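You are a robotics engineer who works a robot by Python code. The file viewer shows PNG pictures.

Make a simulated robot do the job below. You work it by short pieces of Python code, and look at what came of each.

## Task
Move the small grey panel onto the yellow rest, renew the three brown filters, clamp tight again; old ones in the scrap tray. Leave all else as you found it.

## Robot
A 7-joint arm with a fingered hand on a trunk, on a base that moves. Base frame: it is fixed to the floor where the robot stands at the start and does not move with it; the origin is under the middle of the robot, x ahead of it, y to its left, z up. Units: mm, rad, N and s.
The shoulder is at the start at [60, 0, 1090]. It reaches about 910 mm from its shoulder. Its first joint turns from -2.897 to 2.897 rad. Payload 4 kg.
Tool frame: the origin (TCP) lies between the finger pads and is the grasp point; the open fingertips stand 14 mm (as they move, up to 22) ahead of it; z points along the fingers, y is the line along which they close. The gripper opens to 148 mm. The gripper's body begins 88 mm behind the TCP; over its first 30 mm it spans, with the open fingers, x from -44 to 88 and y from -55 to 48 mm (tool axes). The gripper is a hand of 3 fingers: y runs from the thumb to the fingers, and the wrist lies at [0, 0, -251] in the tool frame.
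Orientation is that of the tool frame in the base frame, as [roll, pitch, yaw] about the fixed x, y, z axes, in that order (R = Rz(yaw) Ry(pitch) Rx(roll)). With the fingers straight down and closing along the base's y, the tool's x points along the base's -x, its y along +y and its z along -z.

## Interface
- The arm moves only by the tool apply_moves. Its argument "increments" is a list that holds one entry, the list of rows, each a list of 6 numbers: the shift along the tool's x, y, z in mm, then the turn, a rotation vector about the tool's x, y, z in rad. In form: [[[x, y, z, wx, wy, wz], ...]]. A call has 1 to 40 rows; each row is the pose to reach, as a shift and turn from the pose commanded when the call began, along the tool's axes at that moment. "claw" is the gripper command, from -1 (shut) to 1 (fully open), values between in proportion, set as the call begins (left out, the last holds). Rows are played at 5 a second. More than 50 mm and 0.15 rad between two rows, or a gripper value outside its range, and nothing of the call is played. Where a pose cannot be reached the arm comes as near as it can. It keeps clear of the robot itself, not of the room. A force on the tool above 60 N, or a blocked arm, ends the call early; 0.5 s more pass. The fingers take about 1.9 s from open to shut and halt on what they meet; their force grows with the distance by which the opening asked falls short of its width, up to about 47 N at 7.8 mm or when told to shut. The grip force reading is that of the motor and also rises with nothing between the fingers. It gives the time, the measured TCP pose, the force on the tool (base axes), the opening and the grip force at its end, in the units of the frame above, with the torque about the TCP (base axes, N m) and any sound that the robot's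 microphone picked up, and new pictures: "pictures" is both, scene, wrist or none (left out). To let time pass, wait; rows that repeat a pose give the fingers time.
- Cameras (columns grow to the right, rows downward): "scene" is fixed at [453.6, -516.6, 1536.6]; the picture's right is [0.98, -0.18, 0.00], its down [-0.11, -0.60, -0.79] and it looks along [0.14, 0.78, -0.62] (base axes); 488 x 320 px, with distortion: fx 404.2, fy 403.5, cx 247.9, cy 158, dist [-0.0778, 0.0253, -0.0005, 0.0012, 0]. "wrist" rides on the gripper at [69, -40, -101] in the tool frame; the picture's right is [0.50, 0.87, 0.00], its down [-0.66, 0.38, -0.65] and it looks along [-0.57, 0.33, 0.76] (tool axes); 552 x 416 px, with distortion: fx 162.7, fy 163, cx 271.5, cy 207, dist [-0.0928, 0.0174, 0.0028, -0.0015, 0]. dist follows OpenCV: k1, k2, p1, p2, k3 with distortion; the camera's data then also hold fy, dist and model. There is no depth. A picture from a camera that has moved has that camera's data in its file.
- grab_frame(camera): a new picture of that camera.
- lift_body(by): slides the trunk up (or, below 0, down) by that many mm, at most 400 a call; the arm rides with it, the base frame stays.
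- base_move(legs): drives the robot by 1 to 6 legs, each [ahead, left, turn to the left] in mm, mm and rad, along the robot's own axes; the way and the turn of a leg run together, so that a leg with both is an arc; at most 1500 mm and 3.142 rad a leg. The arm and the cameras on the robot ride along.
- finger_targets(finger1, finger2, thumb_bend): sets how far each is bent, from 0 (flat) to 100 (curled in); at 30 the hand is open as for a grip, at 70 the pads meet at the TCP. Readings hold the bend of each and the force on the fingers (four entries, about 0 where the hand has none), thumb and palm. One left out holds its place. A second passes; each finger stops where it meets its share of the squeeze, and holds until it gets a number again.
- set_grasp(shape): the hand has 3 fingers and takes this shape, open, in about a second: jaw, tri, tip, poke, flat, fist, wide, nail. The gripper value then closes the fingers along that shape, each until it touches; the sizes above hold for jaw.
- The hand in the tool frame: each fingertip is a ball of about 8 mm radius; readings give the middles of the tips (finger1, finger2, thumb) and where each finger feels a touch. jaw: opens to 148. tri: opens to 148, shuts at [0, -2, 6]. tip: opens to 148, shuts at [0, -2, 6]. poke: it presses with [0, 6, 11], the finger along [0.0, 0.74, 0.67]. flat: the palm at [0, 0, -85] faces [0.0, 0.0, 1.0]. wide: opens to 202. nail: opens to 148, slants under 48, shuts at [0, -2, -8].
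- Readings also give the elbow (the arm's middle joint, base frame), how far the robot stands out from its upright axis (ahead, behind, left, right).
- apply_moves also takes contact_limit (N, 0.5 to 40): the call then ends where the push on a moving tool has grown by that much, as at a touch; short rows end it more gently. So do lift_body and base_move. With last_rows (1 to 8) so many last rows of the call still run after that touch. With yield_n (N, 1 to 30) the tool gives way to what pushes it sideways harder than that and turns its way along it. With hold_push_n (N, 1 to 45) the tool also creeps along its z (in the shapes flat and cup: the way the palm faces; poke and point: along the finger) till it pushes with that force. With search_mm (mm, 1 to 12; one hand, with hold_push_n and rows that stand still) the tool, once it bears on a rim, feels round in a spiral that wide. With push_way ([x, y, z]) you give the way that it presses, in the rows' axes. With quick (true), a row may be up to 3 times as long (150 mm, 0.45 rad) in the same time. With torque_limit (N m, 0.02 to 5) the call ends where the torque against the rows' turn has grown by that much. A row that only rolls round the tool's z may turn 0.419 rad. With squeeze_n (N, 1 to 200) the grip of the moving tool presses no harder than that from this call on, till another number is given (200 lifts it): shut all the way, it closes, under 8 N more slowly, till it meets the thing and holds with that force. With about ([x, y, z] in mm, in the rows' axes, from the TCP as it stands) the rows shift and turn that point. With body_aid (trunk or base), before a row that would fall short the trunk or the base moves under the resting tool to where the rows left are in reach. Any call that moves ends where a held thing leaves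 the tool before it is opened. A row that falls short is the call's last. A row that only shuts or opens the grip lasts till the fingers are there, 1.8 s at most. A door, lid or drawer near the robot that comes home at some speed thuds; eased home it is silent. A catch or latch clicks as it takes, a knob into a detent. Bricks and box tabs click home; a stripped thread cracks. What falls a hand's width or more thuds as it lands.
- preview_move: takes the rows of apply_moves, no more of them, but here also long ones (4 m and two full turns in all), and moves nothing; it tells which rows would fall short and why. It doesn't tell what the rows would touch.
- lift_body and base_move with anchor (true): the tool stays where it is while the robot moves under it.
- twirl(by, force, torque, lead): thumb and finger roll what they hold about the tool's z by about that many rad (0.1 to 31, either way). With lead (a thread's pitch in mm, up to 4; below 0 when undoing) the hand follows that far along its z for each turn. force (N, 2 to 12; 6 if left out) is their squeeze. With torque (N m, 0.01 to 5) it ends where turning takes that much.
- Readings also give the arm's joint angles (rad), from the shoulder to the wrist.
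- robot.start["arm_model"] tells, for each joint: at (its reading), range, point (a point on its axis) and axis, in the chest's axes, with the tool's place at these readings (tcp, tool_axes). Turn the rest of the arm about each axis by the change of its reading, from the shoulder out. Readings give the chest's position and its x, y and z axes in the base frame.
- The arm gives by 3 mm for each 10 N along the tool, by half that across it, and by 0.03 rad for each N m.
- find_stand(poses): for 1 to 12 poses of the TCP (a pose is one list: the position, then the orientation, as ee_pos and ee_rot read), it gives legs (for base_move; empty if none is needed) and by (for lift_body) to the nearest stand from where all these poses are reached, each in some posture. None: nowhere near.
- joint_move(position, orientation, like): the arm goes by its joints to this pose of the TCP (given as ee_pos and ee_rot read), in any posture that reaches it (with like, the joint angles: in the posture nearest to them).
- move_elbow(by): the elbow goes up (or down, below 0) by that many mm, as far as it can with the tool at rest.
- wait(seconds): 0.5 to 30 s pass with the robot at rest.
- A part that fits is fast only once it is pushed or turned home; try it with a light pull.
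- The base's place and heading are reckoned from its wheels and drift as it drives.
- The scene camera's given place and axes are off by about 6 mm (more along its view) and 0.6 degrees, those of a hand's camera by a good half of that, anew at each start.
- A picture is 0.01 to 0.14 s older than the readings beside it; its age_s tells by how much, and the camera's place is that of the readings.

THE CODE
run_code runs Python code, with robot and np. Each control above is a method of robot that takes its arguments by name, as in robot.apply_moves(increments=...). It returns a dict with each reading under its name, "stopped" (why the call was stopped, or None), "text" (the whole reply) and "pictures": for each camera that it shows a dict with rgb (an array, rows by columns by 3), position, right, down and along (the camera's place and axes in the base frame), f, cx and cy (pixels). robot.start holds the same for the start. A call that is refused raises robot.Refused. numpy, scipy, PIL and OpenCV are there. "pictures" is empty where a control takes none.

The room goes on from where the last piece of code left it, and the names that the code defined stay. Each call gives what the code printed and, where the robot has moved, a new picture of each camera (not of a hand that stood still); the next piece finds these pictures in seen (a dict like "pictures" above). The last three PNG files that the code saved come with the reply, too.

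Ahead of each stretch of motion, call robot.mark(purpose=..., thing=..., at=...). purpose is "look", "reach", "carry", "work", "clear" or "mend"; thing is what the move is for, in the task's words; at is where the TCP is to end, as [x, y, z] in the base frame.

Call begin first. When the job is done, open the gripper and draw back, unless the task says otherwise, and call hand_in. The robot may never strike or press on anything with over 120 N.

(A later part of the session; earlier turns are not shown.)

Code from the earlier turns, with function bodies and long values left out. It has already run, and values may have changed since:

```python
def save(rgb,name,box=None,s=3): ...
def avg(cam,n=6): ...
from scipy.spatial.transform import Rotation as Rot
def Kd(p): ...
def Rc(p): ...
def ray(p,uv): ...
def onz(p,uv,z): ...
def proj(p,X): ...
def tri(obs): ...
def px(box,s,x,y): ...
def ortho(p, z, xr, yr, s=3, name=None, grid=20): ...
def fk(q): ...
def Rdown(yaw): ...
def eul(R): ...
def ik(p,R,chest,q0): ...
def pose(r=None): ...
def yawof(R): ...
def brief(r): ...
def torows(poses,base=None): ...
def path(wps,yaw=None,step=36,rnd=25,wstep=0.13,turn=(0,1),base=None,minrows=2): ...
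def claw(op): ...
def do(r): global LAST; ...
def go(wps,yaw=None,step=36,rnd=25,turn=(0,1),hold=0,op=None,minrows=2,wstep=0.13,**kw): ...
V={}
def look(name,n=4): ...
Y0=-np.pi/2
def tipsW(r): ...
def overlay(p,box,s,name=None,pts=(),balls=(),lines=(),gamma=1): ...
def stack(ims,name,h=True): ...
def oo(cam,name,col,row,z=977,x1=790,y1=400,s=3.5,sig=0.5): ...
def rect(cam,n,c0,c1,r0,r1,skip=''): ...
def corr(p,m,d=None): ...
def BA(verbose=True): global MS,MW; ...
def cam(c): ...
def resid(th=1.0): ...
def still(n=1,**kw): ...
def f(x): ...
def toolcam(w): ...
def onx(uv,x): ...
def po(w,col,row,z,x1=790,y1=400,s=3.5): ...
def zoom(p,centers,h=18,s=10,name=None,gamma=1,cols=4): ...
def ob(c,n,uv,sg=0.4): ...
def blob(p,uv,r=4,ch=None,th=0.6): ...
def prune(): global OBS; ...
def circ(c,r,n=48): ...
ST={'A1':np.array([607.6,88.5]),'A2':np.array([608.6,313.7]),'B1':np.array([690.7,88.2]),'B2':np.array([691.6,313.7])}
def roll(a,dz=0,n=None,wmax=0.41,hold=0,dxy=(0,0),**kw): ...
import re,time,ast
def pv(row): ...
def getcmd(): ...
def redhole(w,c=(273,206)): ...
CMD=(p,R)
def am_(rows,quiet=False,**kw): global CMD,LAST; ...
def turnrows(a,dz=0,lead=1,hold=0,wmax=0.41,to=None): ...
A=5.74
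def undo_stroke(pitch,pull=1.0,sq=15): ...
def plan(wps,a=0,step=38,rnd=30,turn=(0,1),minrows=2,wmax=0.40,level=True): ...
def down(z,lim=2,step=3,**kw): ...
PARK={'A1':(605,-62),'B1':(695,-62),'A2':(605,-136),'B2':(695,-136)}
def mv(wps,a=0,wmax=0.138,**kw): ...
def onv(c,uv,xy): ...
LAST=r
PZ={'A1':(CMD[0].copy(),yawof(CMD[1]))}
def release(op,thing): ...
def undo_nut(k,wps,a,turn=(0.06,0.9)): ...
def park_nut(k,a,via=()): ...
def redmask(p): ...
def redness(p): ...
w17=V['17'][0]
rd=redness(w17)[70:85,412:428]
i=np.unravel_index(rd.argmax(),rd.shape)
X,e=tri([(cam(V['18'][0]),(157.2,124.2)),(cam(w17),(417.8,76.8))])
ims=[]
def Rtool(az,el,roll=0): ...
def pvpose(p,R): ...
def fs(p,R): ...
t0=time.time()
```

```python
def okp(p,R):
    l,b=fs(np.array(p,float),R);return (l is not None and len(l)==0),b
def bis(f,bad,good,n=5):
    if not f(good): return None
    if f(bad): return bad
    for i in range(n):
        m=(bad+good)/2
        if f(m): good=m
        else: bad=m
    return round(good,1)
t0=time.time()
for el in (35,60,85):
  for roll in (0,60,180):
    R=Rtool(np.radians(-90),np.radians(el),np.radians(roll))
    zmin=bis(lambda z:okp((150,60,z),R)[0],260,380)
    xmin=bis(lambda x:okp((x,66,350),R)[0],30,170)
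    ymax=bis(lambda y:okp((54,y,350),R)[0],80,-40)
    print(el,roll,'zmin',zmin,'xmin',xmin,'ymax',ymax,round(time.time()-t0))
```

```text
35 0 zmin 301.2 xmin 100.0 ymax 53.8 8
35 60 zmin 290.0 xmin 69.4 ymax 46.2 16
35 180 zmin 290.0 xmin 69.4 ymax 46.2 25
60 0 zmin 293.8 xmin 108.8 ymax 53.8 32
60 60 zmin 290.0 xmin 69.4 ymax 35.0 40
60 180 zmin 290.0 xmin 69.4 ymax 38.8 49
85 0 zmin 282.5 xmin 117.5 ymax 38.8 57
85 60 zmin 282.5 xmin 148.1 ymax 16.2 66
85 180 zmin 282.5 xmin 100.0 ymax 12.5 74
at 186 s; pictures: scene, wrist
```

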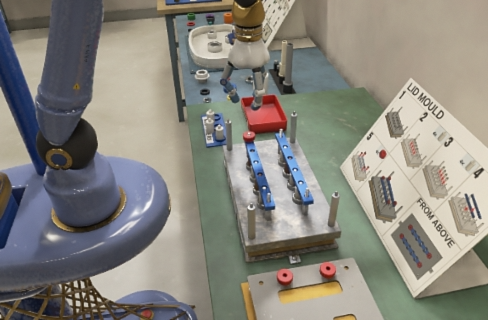

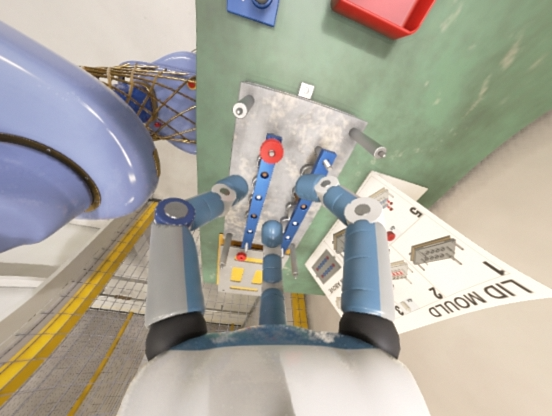

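```python
def undo_here(k):
    x,y=ST[k]
    robot.mark(purpose='work',thing='clamp nut',at=[float(x),float(y),960.])
    q7=LAST['joint angles'][6];a0=float(min(5.74,(q7+2.88)*1.1));tot=a0
    r=am_(turnrows(a0,a0*0.2+0.5,lead=2),True,claw=claw(20),squeeze_n=18);pull=0.5
    for i in range(4):
        if r['stopped']: return
        am_(turnrows(-A,-pull),True,claw=claw(42))
        pull=1.5 if i==3 else 0.3
        r=am_(turnrows(A,A*0.2+pull,hold=2 if i==3 else 0,lead=2),True,claw=claw(20),squeeze_n=8);tot+=A
    print('turned',tot);brief(r)
robot.mark(purpose='reach',thing='clamp nut',at=[608.6,313.7,953.5])
mv([(608.6,313.7,953.5)],-0.3,step=28,turn=(0,0.6))
if not LAST['stopped'] and np.linalg.norm(LAST['contact_force'])<3: undo_here('A2')
w,s=look('19');save(w['rgb'],'a.png',(170,120,380,290),6);save(s['rgb'],'c.png',(200,60,380,320),5)
```

```text
t 187.8 stop: None pos [608.4, 312.5, 951.3] rot [-3.135, 0.009, 1.006] yaw -2.136 F [0.3, -0.5, -0.7] T [0.0, 0.0, 0.04] open 44.7 grip 0.1
   tips [[26.3, 14.7, 5.5], [-26.2, 15.4, 5.8], [0.1, -28.5, 5.8]] ff [0.1, 0.0, 0.1, 0.0, 0.0, 0.0] q [0.063, 0.396, 0.52, 1.951, -0.253, 0.871, 1.155]
   > joints allow a turn about the tool's z of: [2.094, -4.887]
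   cmd [608.6 313.7 953.5] [3.1416 0.     1.0053]
t 191.3 None pos [608.0, 314.9, 952.2] cmd [608.6 313.7 954.9] yaw 2.30 F [-4.0, 6.5, 0.0] Tz -0.03 op 29.0 g 17.9 q7 -2.681 []
t 196.9 None pos [608.0, 314.6, 953.5] cmd [608.6 313.7 954.4] yaw 2.84 F [-0.3, -0.5, 0.5] Tz 0.01 op 41.4 g 0.0 q7 2.34 []
t 201.2 None pos [607.5, 316.2, 954.8] cmd [608.6 313.7 955.8] yaw 2.30 F [-2.9, 4.9, 0.6] Tz -0.04 op 30.8 g 7.9 q7 -2.686 []
t 206.3 None pos [609.0, 313.0, 954.0] cmd [608.6 313.7 955.5] yaw 2.84 F [0.9, 0.5, -1.0] Tz -0.03 op 42.3 g 0.1 q7 2.335 []
t 210.4 None pos [608.7, 314.4, 955.2] cmd [608.6 313.7 957. ] yaw 2.30 F [-0.5, -0.3, 1.2] Tz -0.05 op 30.2 g 7.7 q7 -2.697 []
t 214.7 None pos [608.1, 314.1, 954.5] cmd [608.6 313.7 956.7] yaw 2.84 F [0.0, -0.5, -0.4] Tz -0.01 op 43.3 g 0.1 q7 2.321 []
t 219.0 None pos [607.4, 312.5, 956.1] cmd [608.6 313.7 958.1] yaw 2.31 F [-2.1, 0.6, -0.1] Tz -0.04 op 29.0 g 7.8 q7 -2.7 []
t 223.3 None pos [607.7, 312.4, 955.8] cmd [608.6 313.7 957.8] yaw 2.84 F [-0.4, -0.2, -0.3] Tz 0.03 op 43.3 g 0.0 q7 2.325 []
t 227.5 None pos [608.6, 314.5, 960.7] cmd [608.6 313.7 960.5] yaw 2.30 F [-3.5, 1.3, -0.3] Tz 0.02 op 30.1 g 8.1 q7 -2.704 ['mean force: [-3.34, 1.47, 0.43]']
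turned 27.3985
t 227.5 stop: None pos [608.6, 314.5, 960.7] rot [3.136, 0.004, -0.838] yaw 2.304 F [-3.5, 1.3, -0.3] T [0.01, 0.01, 0.02] open 30.1 grip 8.1
   tips [[15.9, 10.4, 5.4], [-17.4, 10.5, 5.3], [0.3, -21.5, 4.9]] ff [5.8, 5.1, 0.0, 0.0, 6.2, 0.0] q [0.628, 0.906, 1.449, 1.946, -0.958, 1.251, -2.704]
   > mean force: [-3.34, 1.47, 0.43]
   > touch: [[12.3, 6.2, 4.9], [-13.1, 6.3, 5.5], [0.4, -15.9, 4.7]]
   > joints allow a turn about the tool's z of: [6.283, -0.349]
at 228 s; pictures: scene, wrist, a.png, c.png
```

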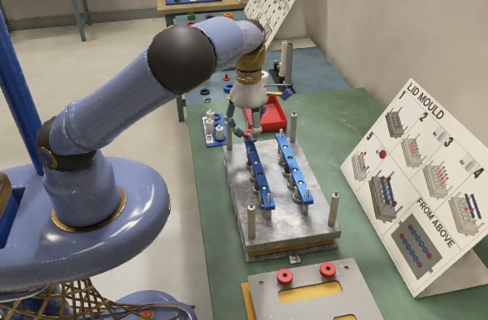

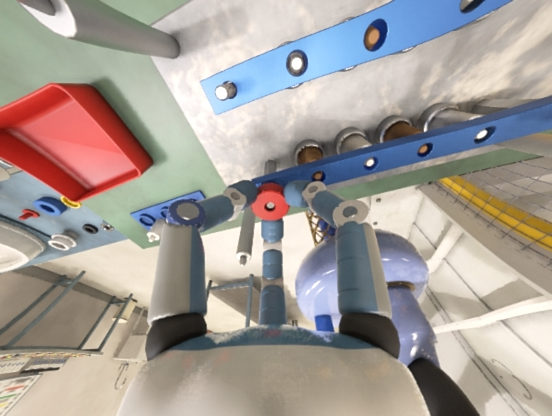

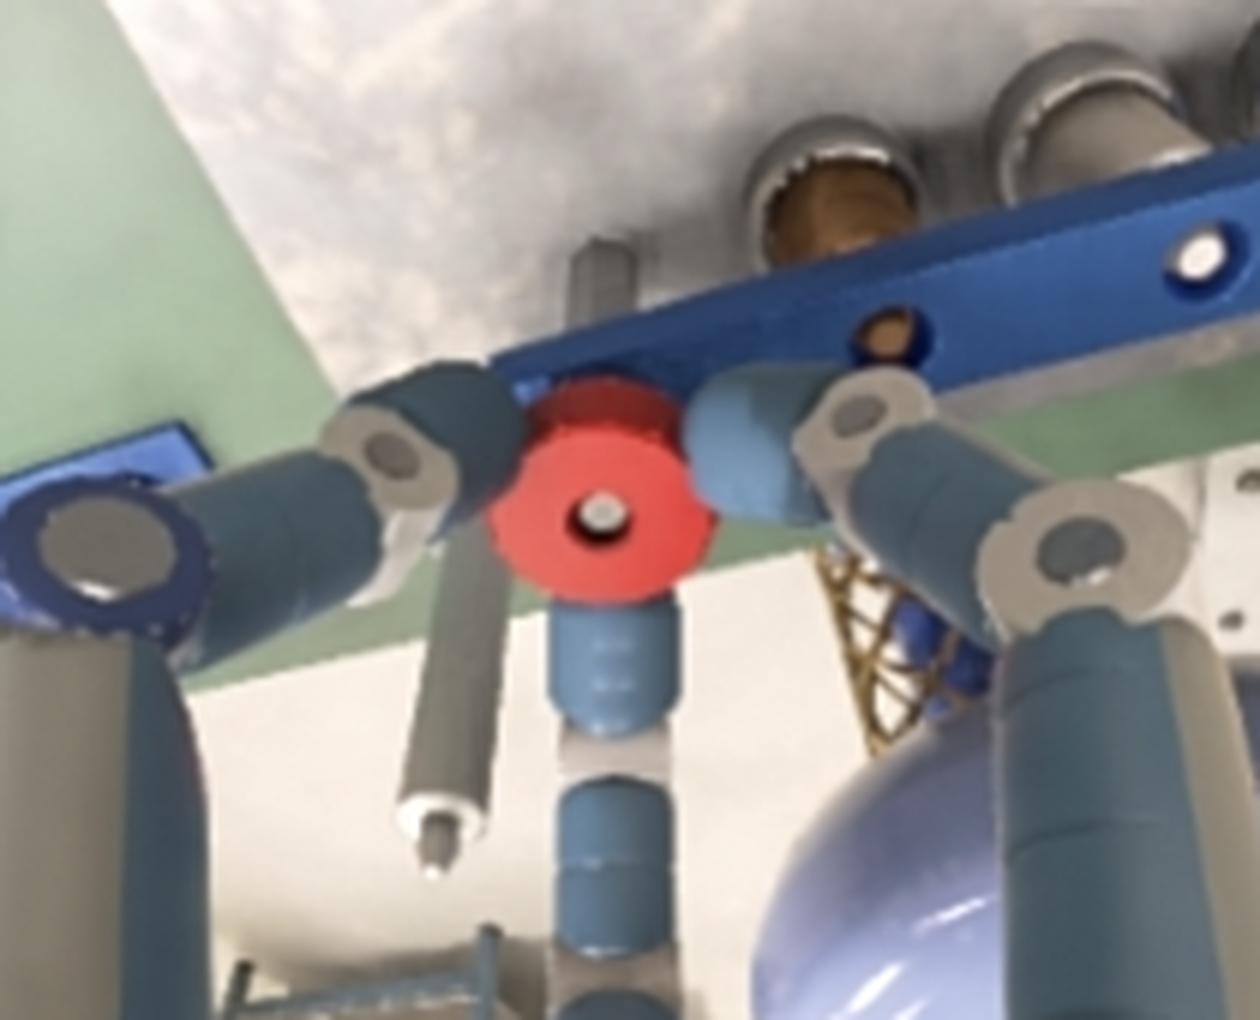

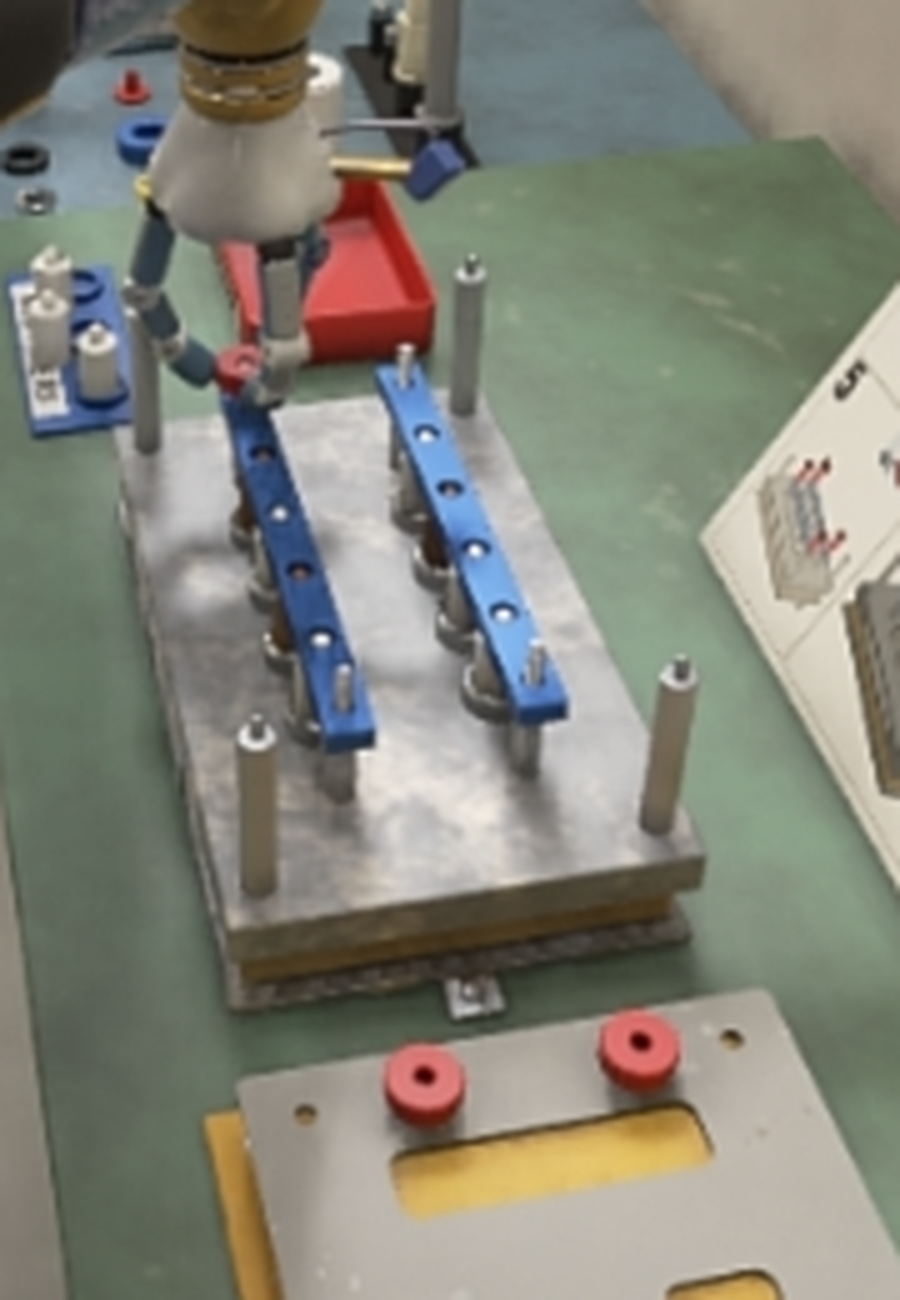

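```python
robot.mark(purpose='carry',thing='clamp nut',at=[605,-136,881])
d=CMD[1].T@np.array([-0.6,0.3,0])
r=am_([[d[0],d[1],-z,0,0,0] for z in (4,9,14,20)],contact_limit=6,squeeze_n=6)
w,s=look('20');stack([zoom(V[k][0],[(272,203)],32,8) for k in ('19','20','16')],'a.png')
```

```text
t 228.8 stop: None pos [608.1, 313.5, 979.5] rot [3.136, 0.003, -0.839] yaw 2.303 F [0.1, 0.3, 0.1] T [0.02, -0.03, 0.01] open 30.2 grip 4.2
   tips [[16.6, 8.4, 5.4], [-17.8, 10.9, 4.9], [-0.5, -21.7, 6.0]] ff [3.5, 0.7, 0.0, 0.0, 3.3, 0.0] q [0.644, 0.878, 1.485, 1.923, -0.922, 1.288, -2.721]
   > touch: [[13.3, 4.8, 5.1], [-13.2, 5.2, 5.0], [1.4, -15.6, 5.3]]
   > joints allow a turn about the tool's z of: [6.283, -0.349]
   cmd [608.   314.   980.48] [ 3.1416  0.     -0.8394]
at 229 s; pictures: scene, wrist, a.png
```

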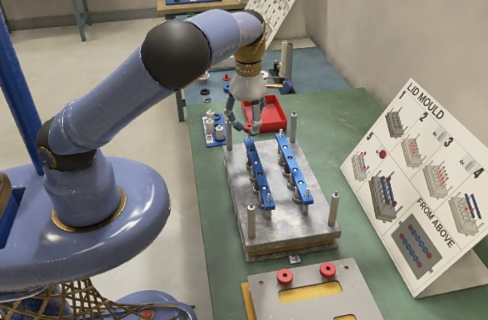

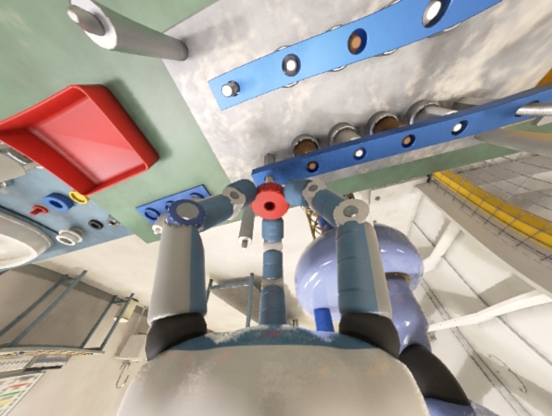

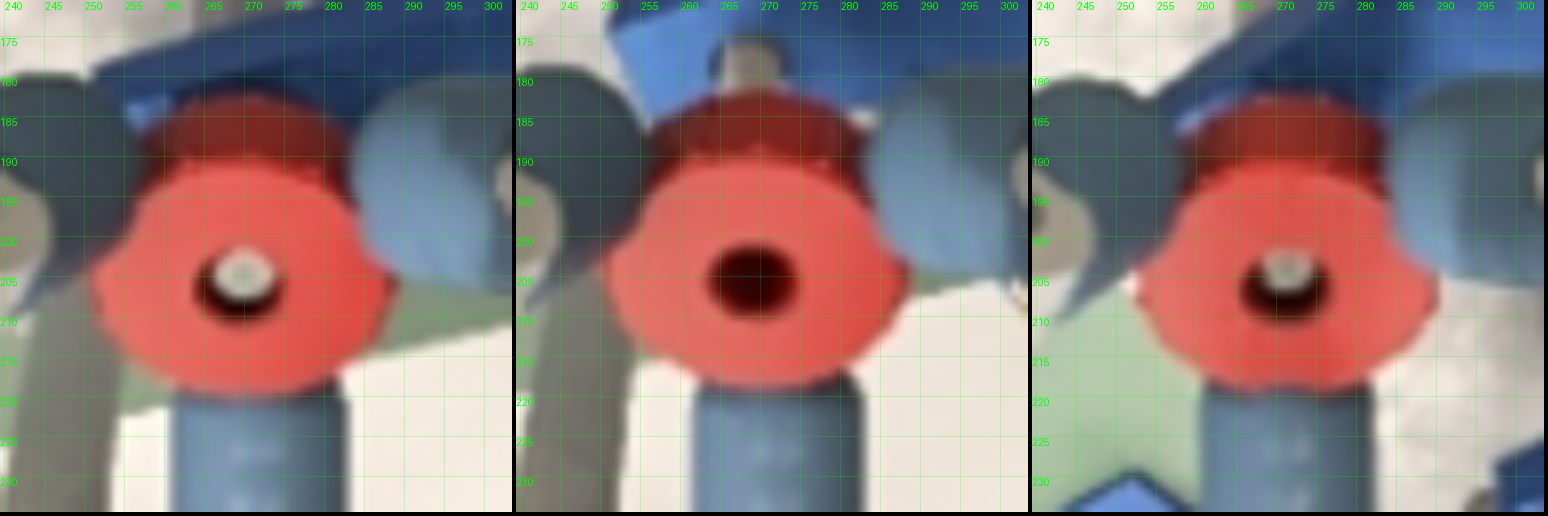

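```python
X,Y=PARK['A2']
mv([(612,310,1008),(630,60,1010),(X,Y+10,1000),(X,Y,888)],-2.6,rnd=40,turn=(0.03,0.97))
if not LAST['stopped']:
    mv([(X,Y,876)],step=3,contact_limit=2,check=False)
    PZ['A2']=(CMD[0].copy(),yawof(CMD[1]))
w,s=look('21');save(w['rgb'],'a.png',None,2.5);save(s['rgb'],'c.png',None,3)
```

```text
t 233.9 stop: None pos [601.8, -134.4, 886.1] rot [-3.138, -0.011, 2.843] yaw -0.299 F [-0.6, 0.2, 0.2] T [0.02, 0.03, -0.03] open 30.2 grip 4.1
   tips [[16.9, 10.4, 4.7], [-19.1, 10.5, 5.3], [-0.4, -21.5, 4.1]] ff [2.5, 2.1, 0.0, 0.0, 3.6, 0.0] q [1.288, 0.843, 0.894, 1.714, -0.777, 0.988, -1.367]
   > touch: [[12.0, 5.4, 4.3], [-14.2, 5.5, 5.0], [0.0, -16.3, 5.2]]
   > joints allow a turn about the tool's z of: [5.76, -1.92]
   cmd [ 605. -136.  888.] [3.1416 0.     2.8438]
t 235.4 stop: stopped in row 5: the force on the tool changed by as much as was asked; the commanded pose now lies on the row's line, as far along as the tool got pos [604.3, -135.5, 880.4] rot [-3.14, -0.008, 2.843] yaw -0.299 F [0.5, -0.5, 0.7] T [-0.01, 0.0, 0.01] open 30.8 grip 5.0
   tips [[16.9, 10.4, 4.7], [-17.6, 10.4, 4.9], [-0.4, -21.5, 4.1]] ff [2.8, 2.1, 0.1, 0.1, 3.6, 0.1] q [1.279, 0.853, 0.883, 1.712, -0.784, 0.977, -1.363]
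   > touch: [[12.5, 5.5, 4.7], [-14.1, 5.7, 5.1], [0.2, -16.3, 5.0]]
   > joints allow a turn about the tool's z of: [5.76, -1.92]
   > stopped in row 5: the force on the tool changed by as much as was asked; the commanded pose now lies on the row's line, as far along as the tool got
   cmd [ 603.78 -136.17  880.14] [-3.1394 -0.0069  2.8413]
at 235 s; pictures: scene, wrist, a.png, c.png
```

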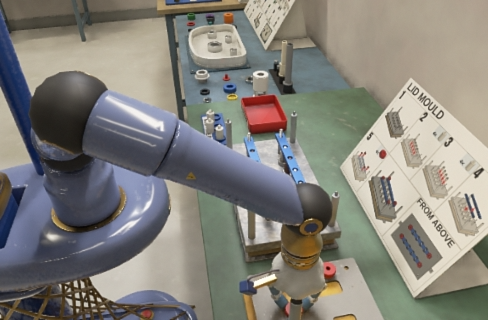

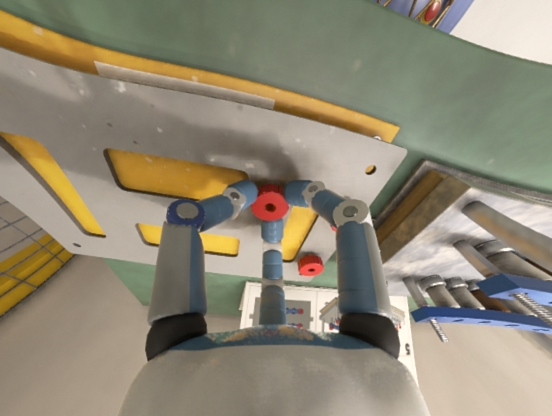

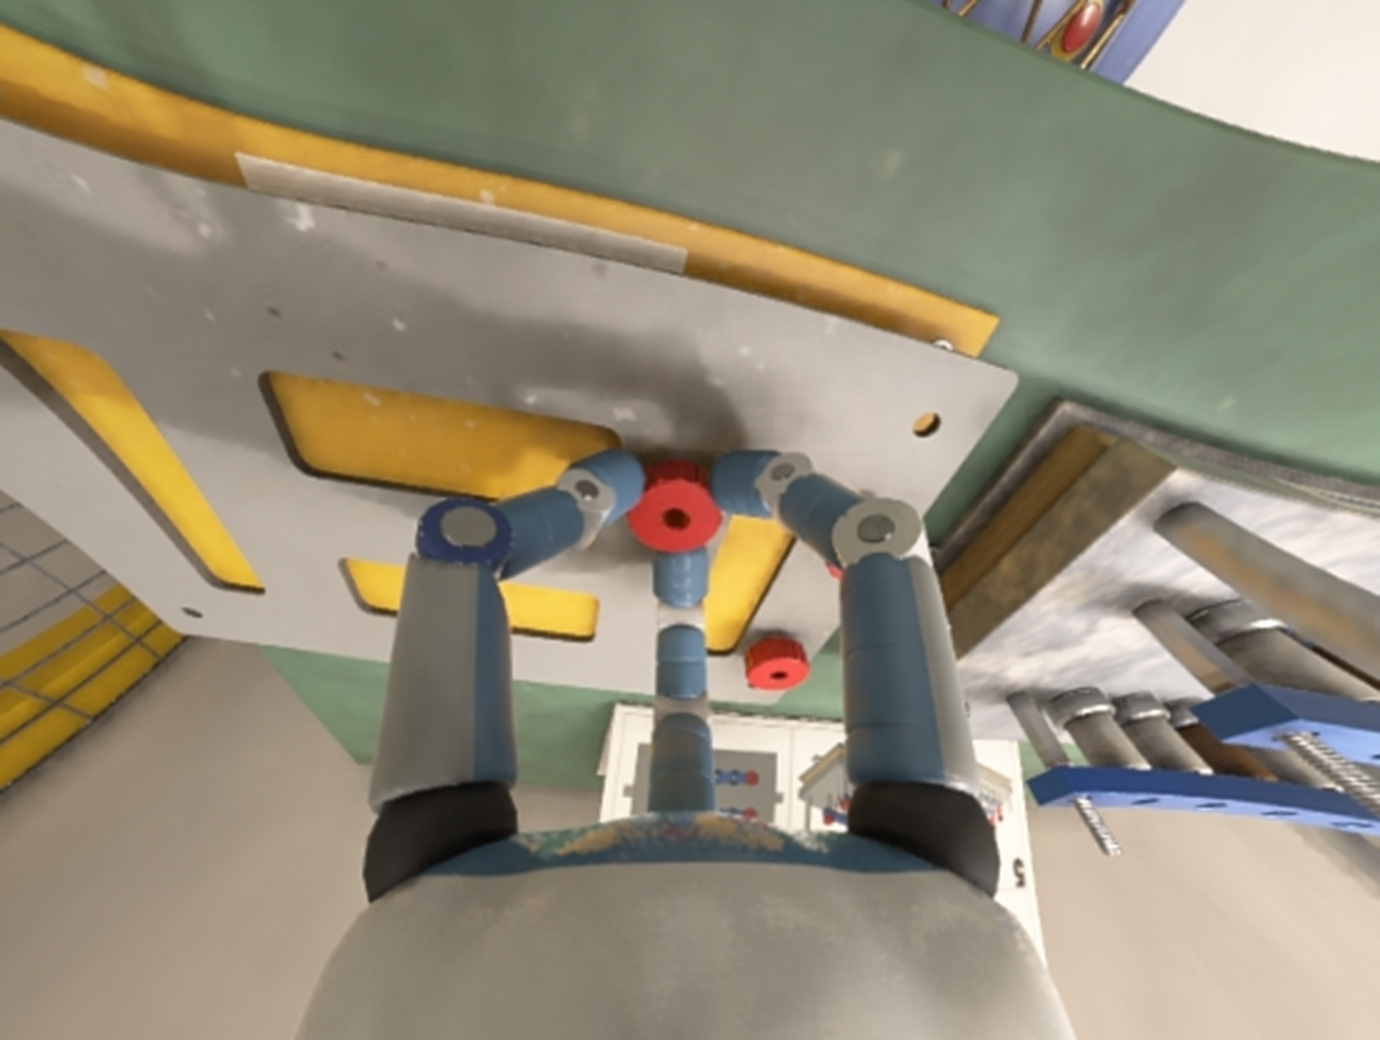

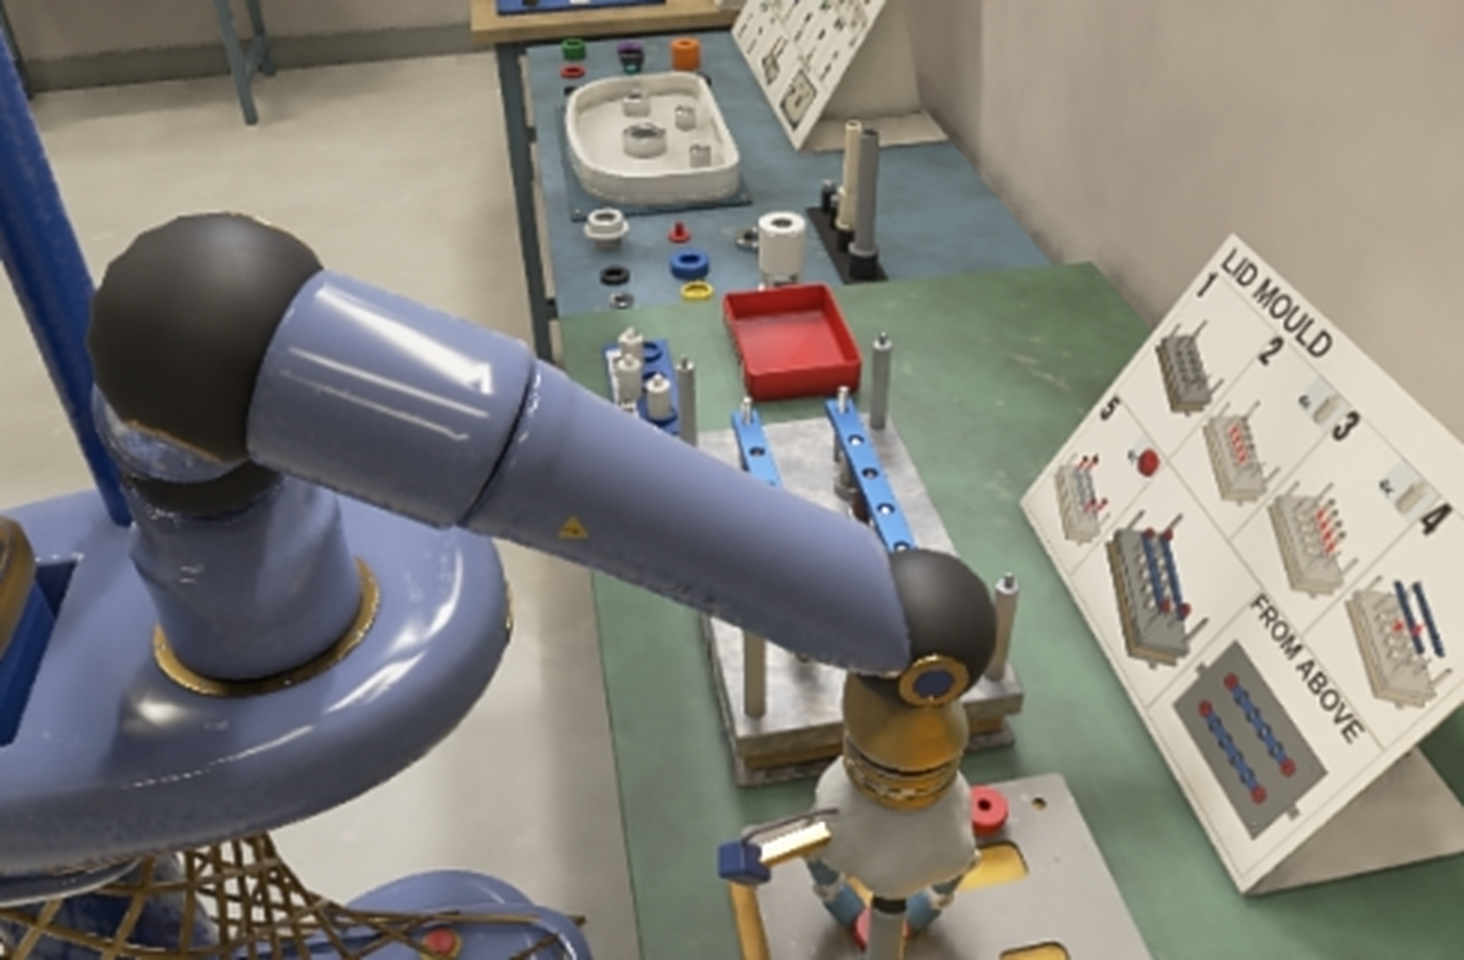

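```python
release(44,'clamp nut')
def dyaw(y): return float((y-yawof(CMD[1])+np.pi)%(2*np.pi)-np.pi)
robot.mark(purpose='reach',thing='clamp bar',at=[697,201,934.5])
mv([(604,-136,965),(640,-20,1020),(697,201,1015),(697,201,965)],dyaw(Y0-0.004),rnd=35,turn=(0.08,0.9),op=58)
w,s=look('22');ortho(cam(w),934.5,(540,760),(20,380),4,'a.png',10);save(s['rgb'],'c.png',None,3);print(LAST['elbow'])
```

```text
t 236.8 None pos [604.3, -135.6, 880.6] cmd [ 603.8 -136.2  880.1] yaw -0.30 F [-0.2, 0.8, 0.2] Tz -0.01 op 42.3 g 0.0 q7 -1.363 ['mean force: [-0.16, 0.06, 0.01]']
t 240.3 stop: None pos [695.9, 200.8, 964.0] rot [-3.141, 0.0, 1.568] yaw -1.574 F [-0.2, -0.4, 0.6] T [0.01, 0.02, 0.02] open 57.6 grip 0.2
   tips [[32.2, 18.1, 5.3], [-31.8, 18.2, 6.2], [-0.4, -36.8, 6.5]] ff [0.1, 0.0, 0.0, 0.0, 0.1, 0.0] q [0.466, 0.597, 0.745, 1.698, -0.461, 1.031, 0.44]
   > joints allow a turn about the tool's z of: [3.665, -3.84]
   cmd [697. 201. 965.] [3.1416 0.     1.5668]
[425.7, 88.4, 1356.1]
at 240 s; pictures: scene, wrist, a.png, c.png
```

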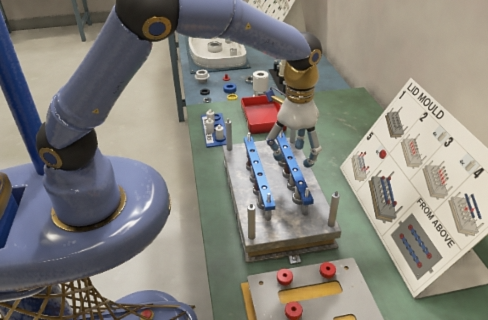

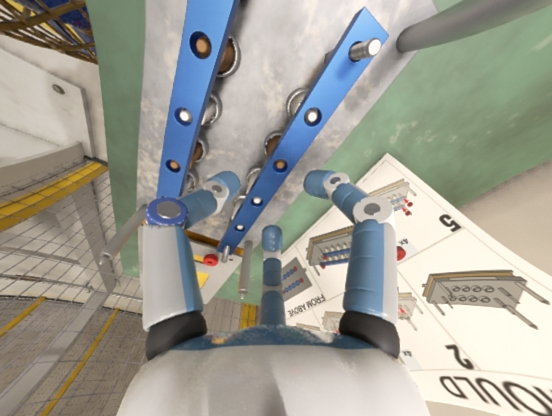

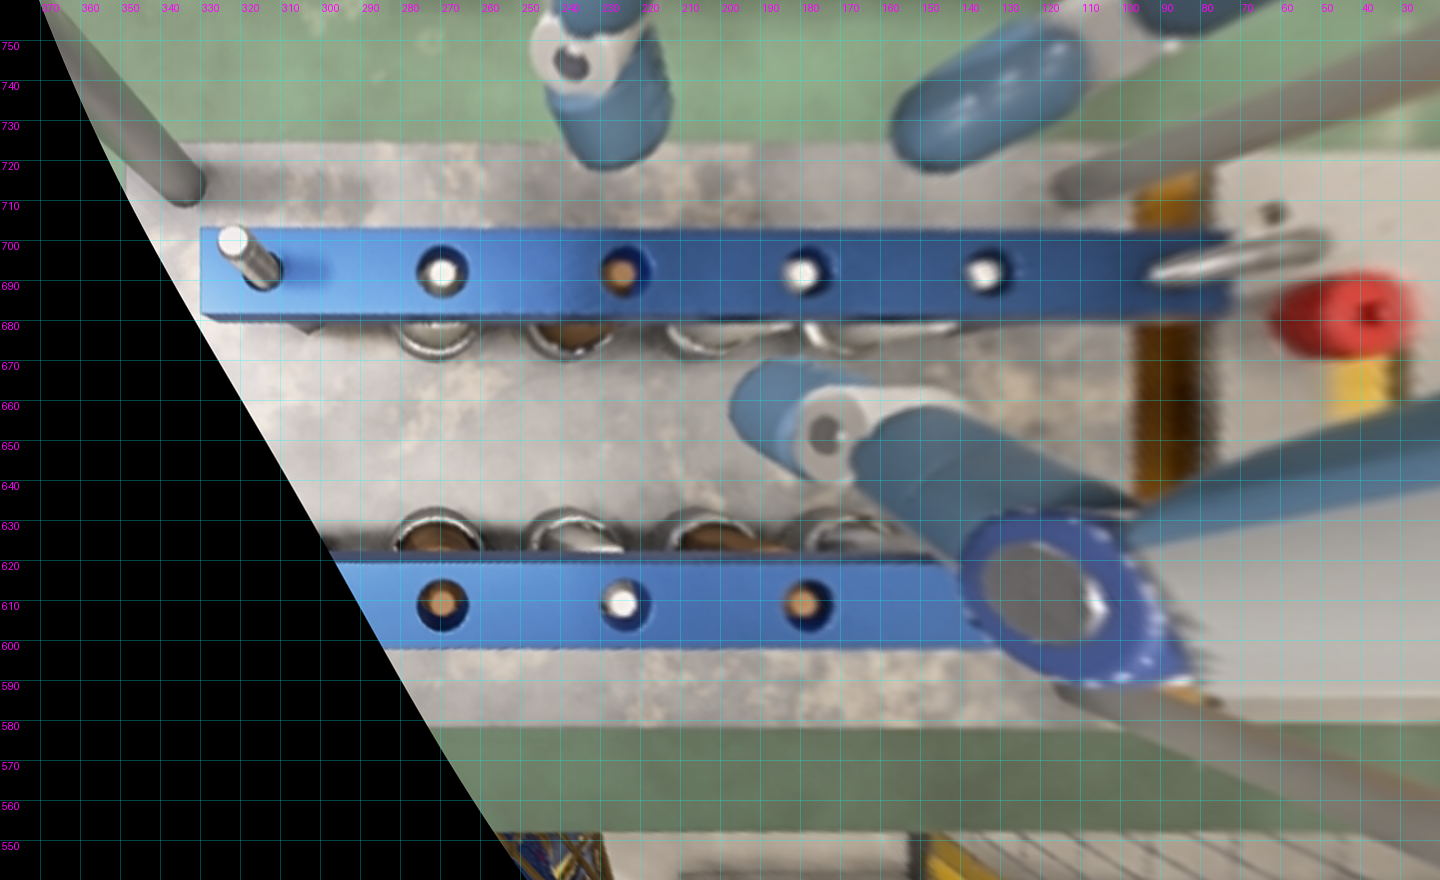

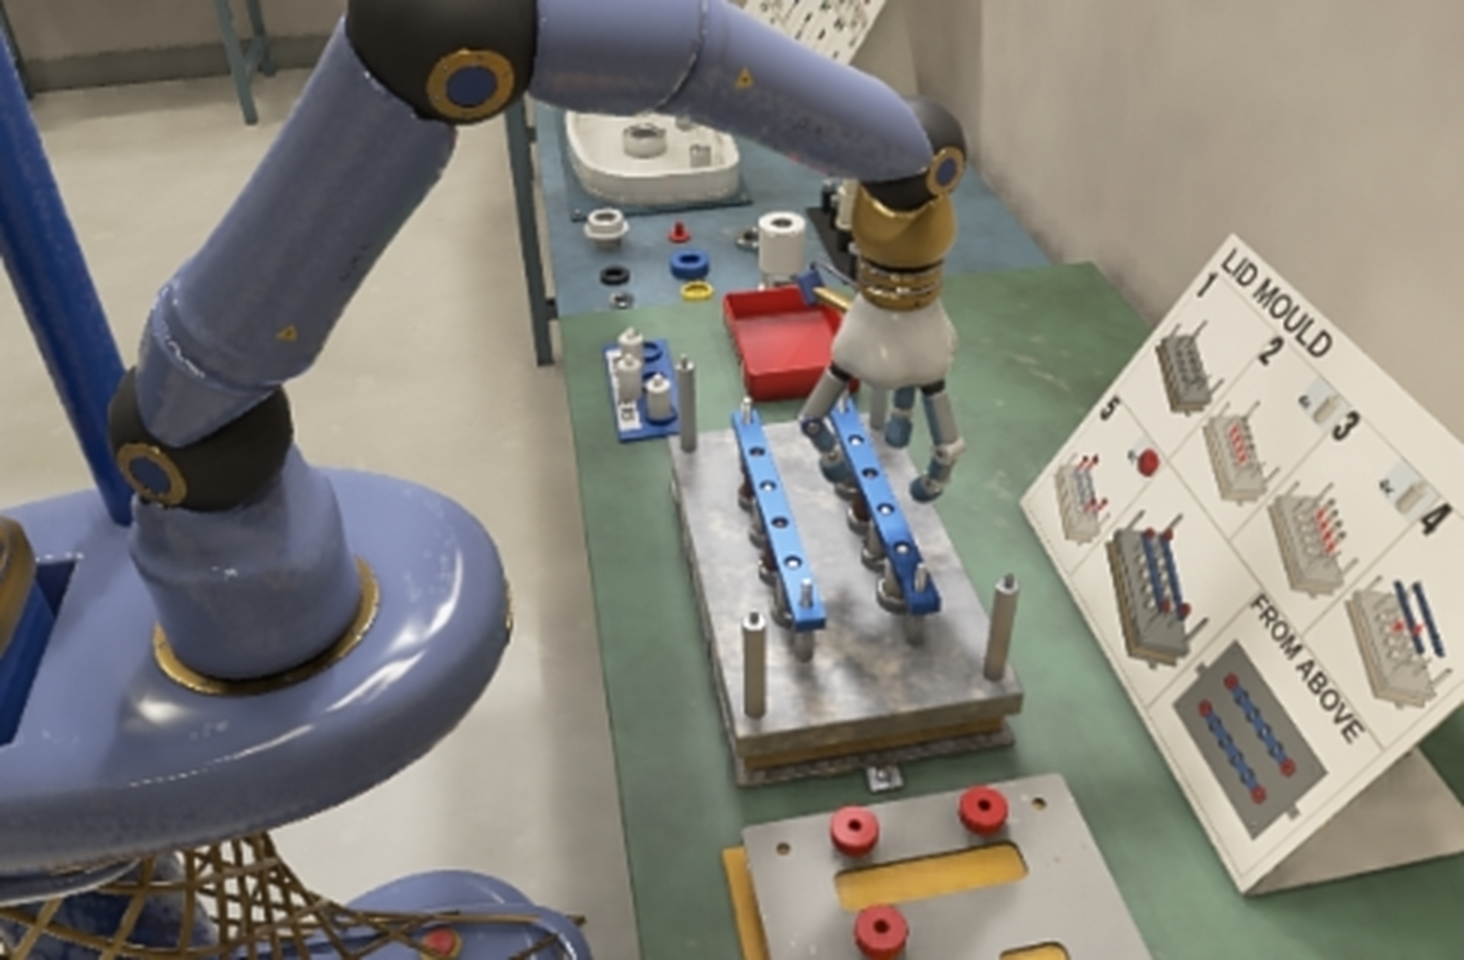

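```python
mv([(698.5,201.3,934.5)],step=14,squeeze_n=10)
r=do(robot.finger_targets(finger1=65,finger2=65,thumb_bend=63));print(r['bend'])
w,s=look('23');save(w['rgb'],'a.png',(170,120,380,290),6)
```

```text
t 241.4 stop: None pos [698.3, 201.0, 933.3] rot [-3.141, 0.0, 1.568] yaw -1.574 F [-0.7, -0.6, 0.6] T [0.01, 0.04, -0.01] open 57.6 grip 0.1
   tips [[32.2, 18.1, 5.3], [-31.8, 18.2, 6.2], [-0.4, -36.8, 6.5]] ff [0.0, 0.0, 0.0, 0.1, 0.0, 0.0] q [0.457, 0.651, 0.735, 1.721, -0.515, 0.974, 0.476]
   > joints allow a turn about the tool's z of: [3.665, -3.84]
   cmd [698.5 201.3 934.5] [3.1416 0.     1.5668]
t 242.7 stop: None pos [698.1, 200.9, 933.5] rot [-3.141, 0.0, 1.568] yaw -1.574 F [-1.9, 0.2, -0.6] T [-0.01, -0.01, 0.02] open 26.4 grip 3.1
   tips [[21.8, 13.0, 7.0], [-21.1, 12.6, 7.0], [0.7, -22.6, 7.0]] ff [1.0, 1.2, 0.0, 0.1, 3.8, 0.1] q [0.459, 0.651, 0.735, 1.721, -0.515, 0.974, 0.475]
   > mean force: [-0.23, -0.08, -0.22]
   > touch: [[21.1, 6.1, 7.2], [-21.5, 5.6, 6.8], [-0.2, -16.1, 6.8]]
[60.0, 60.0, 63.0]
at 243 s; pictures: scene, wrist, a.png
```

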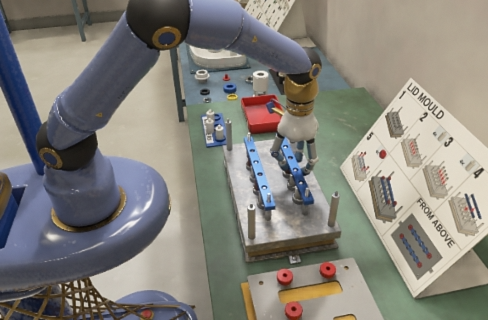

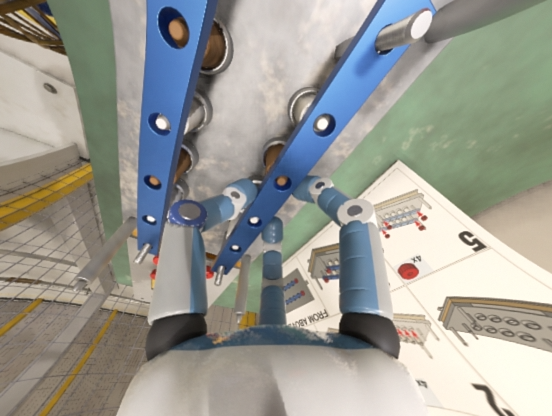

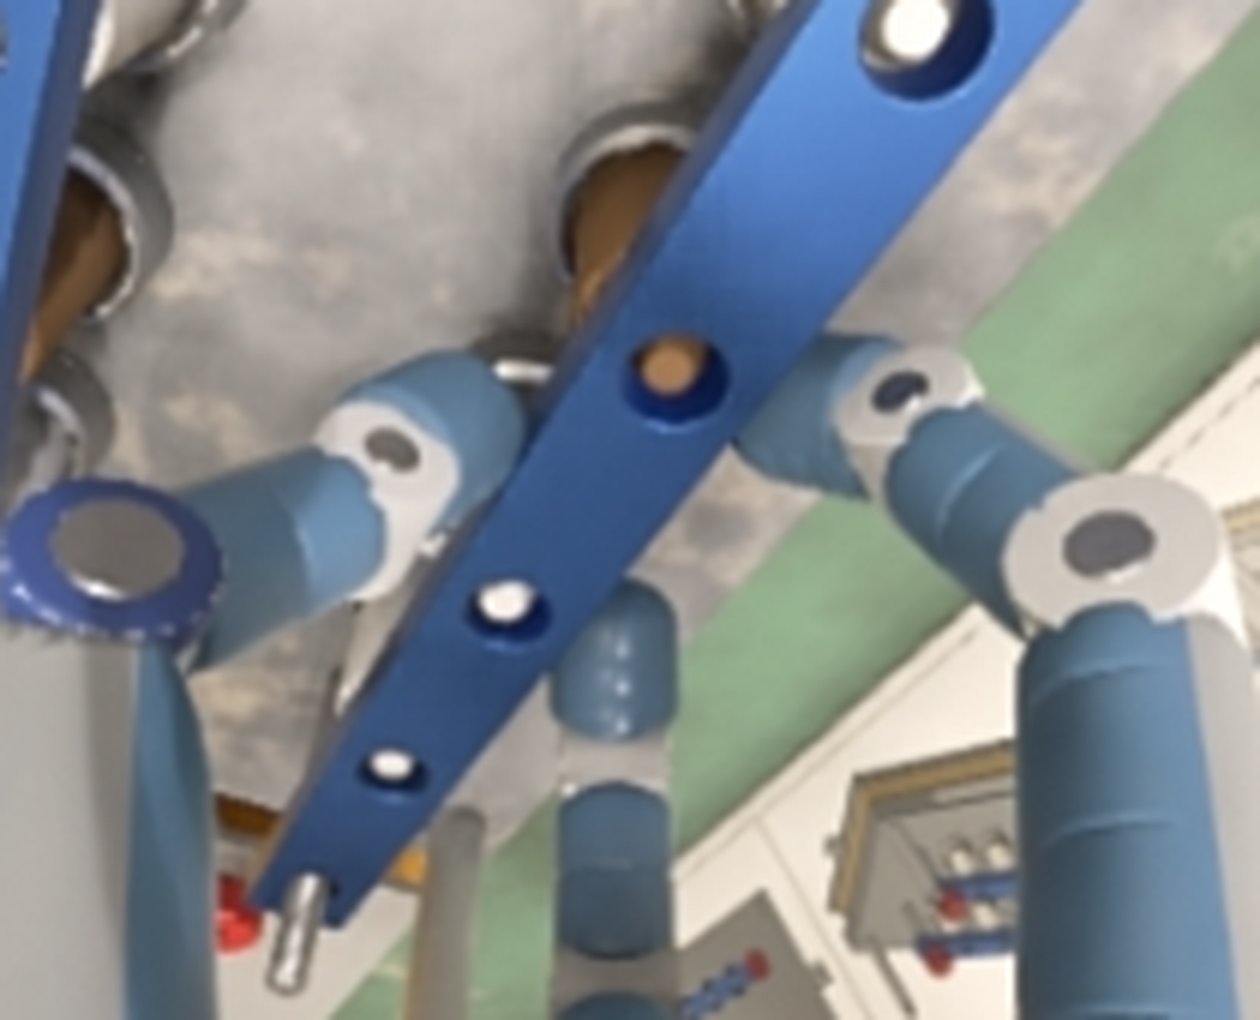

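```python
r=do(robot.wait(seconds=0.5));print(r['bend'])
```

```text
t 243.2 stop: None pos [697.8, 200.9, 933.5] rot [-3.141, 0.002, 1.568] yaw -1.574 F [-2.6, -0.5, 0.5] T [0.0, -0.02, -0.01] open 25.0 grip 4.2
   tips [[20.4, 13.0, 8.2], [-19.9, 13.2, 7.8], [0.7, -20.7, 5.3]] ff [1.4, 1.9, 0.1, 0.0, 5.5, 0.1] q [0.459, 0.651, 0.735, 1.721, -0.513, 0.974, 0.476]
   > mean force: [-2.28, -0.27, 0.51]
   > touch: [[20.6, 6.1, 7.4], [-18.9, 6.2, 7.3], [0.1, -16.1, 5.5]]
[61.0, 61.0, 63.0]
at 243 s; pictures: scene, wrist
```

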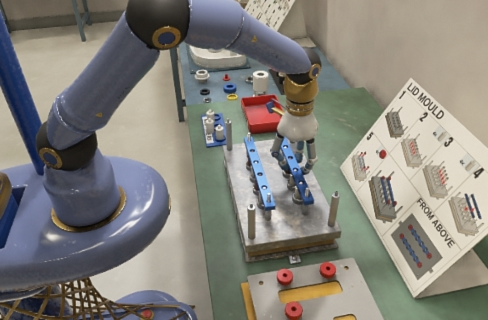

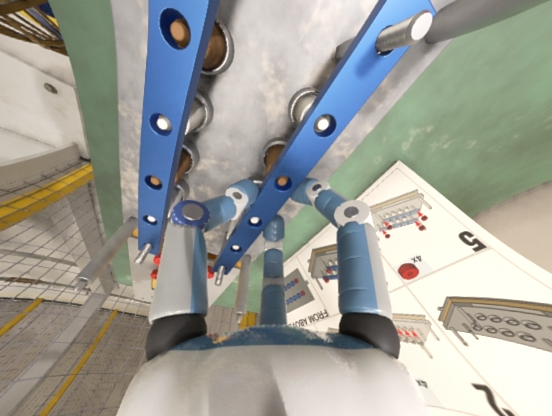

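```python
r=do(robot.finger_targets(finger1=67.5,finger2=67.5));print(r['bend'])
robot.mark(purpose='carry',thing='clamp bar',at=[698,201,980])
r=am_([[0,-0.5,-z,0,0,0] for z in (4,9,14,19,24,29,34,39,44)],contact_limit=8)
w,s=look('24');save(w['rgb'],'a.png',(100,0,470,300),4);save(s['rgb'],'c.png',(200,60,380,260),6)
```

```text
t 244.1 stop: None pos [698.9, 200.1, 934.0] rot [-3.141, 0.002, 1.568] yaw -1.574 F [-1.7, -0.2, 0.6] T [-0.01, -0.03, 0.01] open 23.6 grip 6.0
   tips [[18.3, 11.7, 8.1], [-17.9, 12.3, 8.0], [0.6, -21.6, 7.3]] ff [2.4, 3.0, 0.1, 0.1, 6.9, 0.0] q [0.459, 0.651, 0.735, 1.721, -0.513, 0.974, 0.475]
   > mean force: [-0.32, -0.08, 0.74]
   > touch: [[19.5, 6.0, 7.8], [-18.4, 6.0, 7.6], [-0.5, -15.6, 7.3]]
[61.0, 61.0, 64.0]
t 246.3 stop: None pos [698.4, 201.9, 979.0] rot [3.141, 0.0, 1.568] yaw -1.574 F [0.6, -0.5, -1.7] T [0.03, -0.02, -0.01] open 24.3 grip 5.5
   tips [[18.7, 13.8, 8.0], [-18.8, 13.0, 8.6], [-0.4, -20.5, 5.7]] ff [2.9, 3.0, 0.0, 0.0, 5.8, 0.1] q [0.478, 0.583, 0.768, 1.674, -0.45, 1.072, 0.431]
   > touch: [[19.7, 6.4, 8.0], [-18.7, 7.0, 7.9], [0.0, -15.5, 7.0]]
   > joints allow a turn about the tool's z of: [3.665, -3.84]
   cmd [698.  201.3 978.5] [3.1416 0.     1.5668]
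at 246 s; pictures: scene, wrist, a.png, c.png
```

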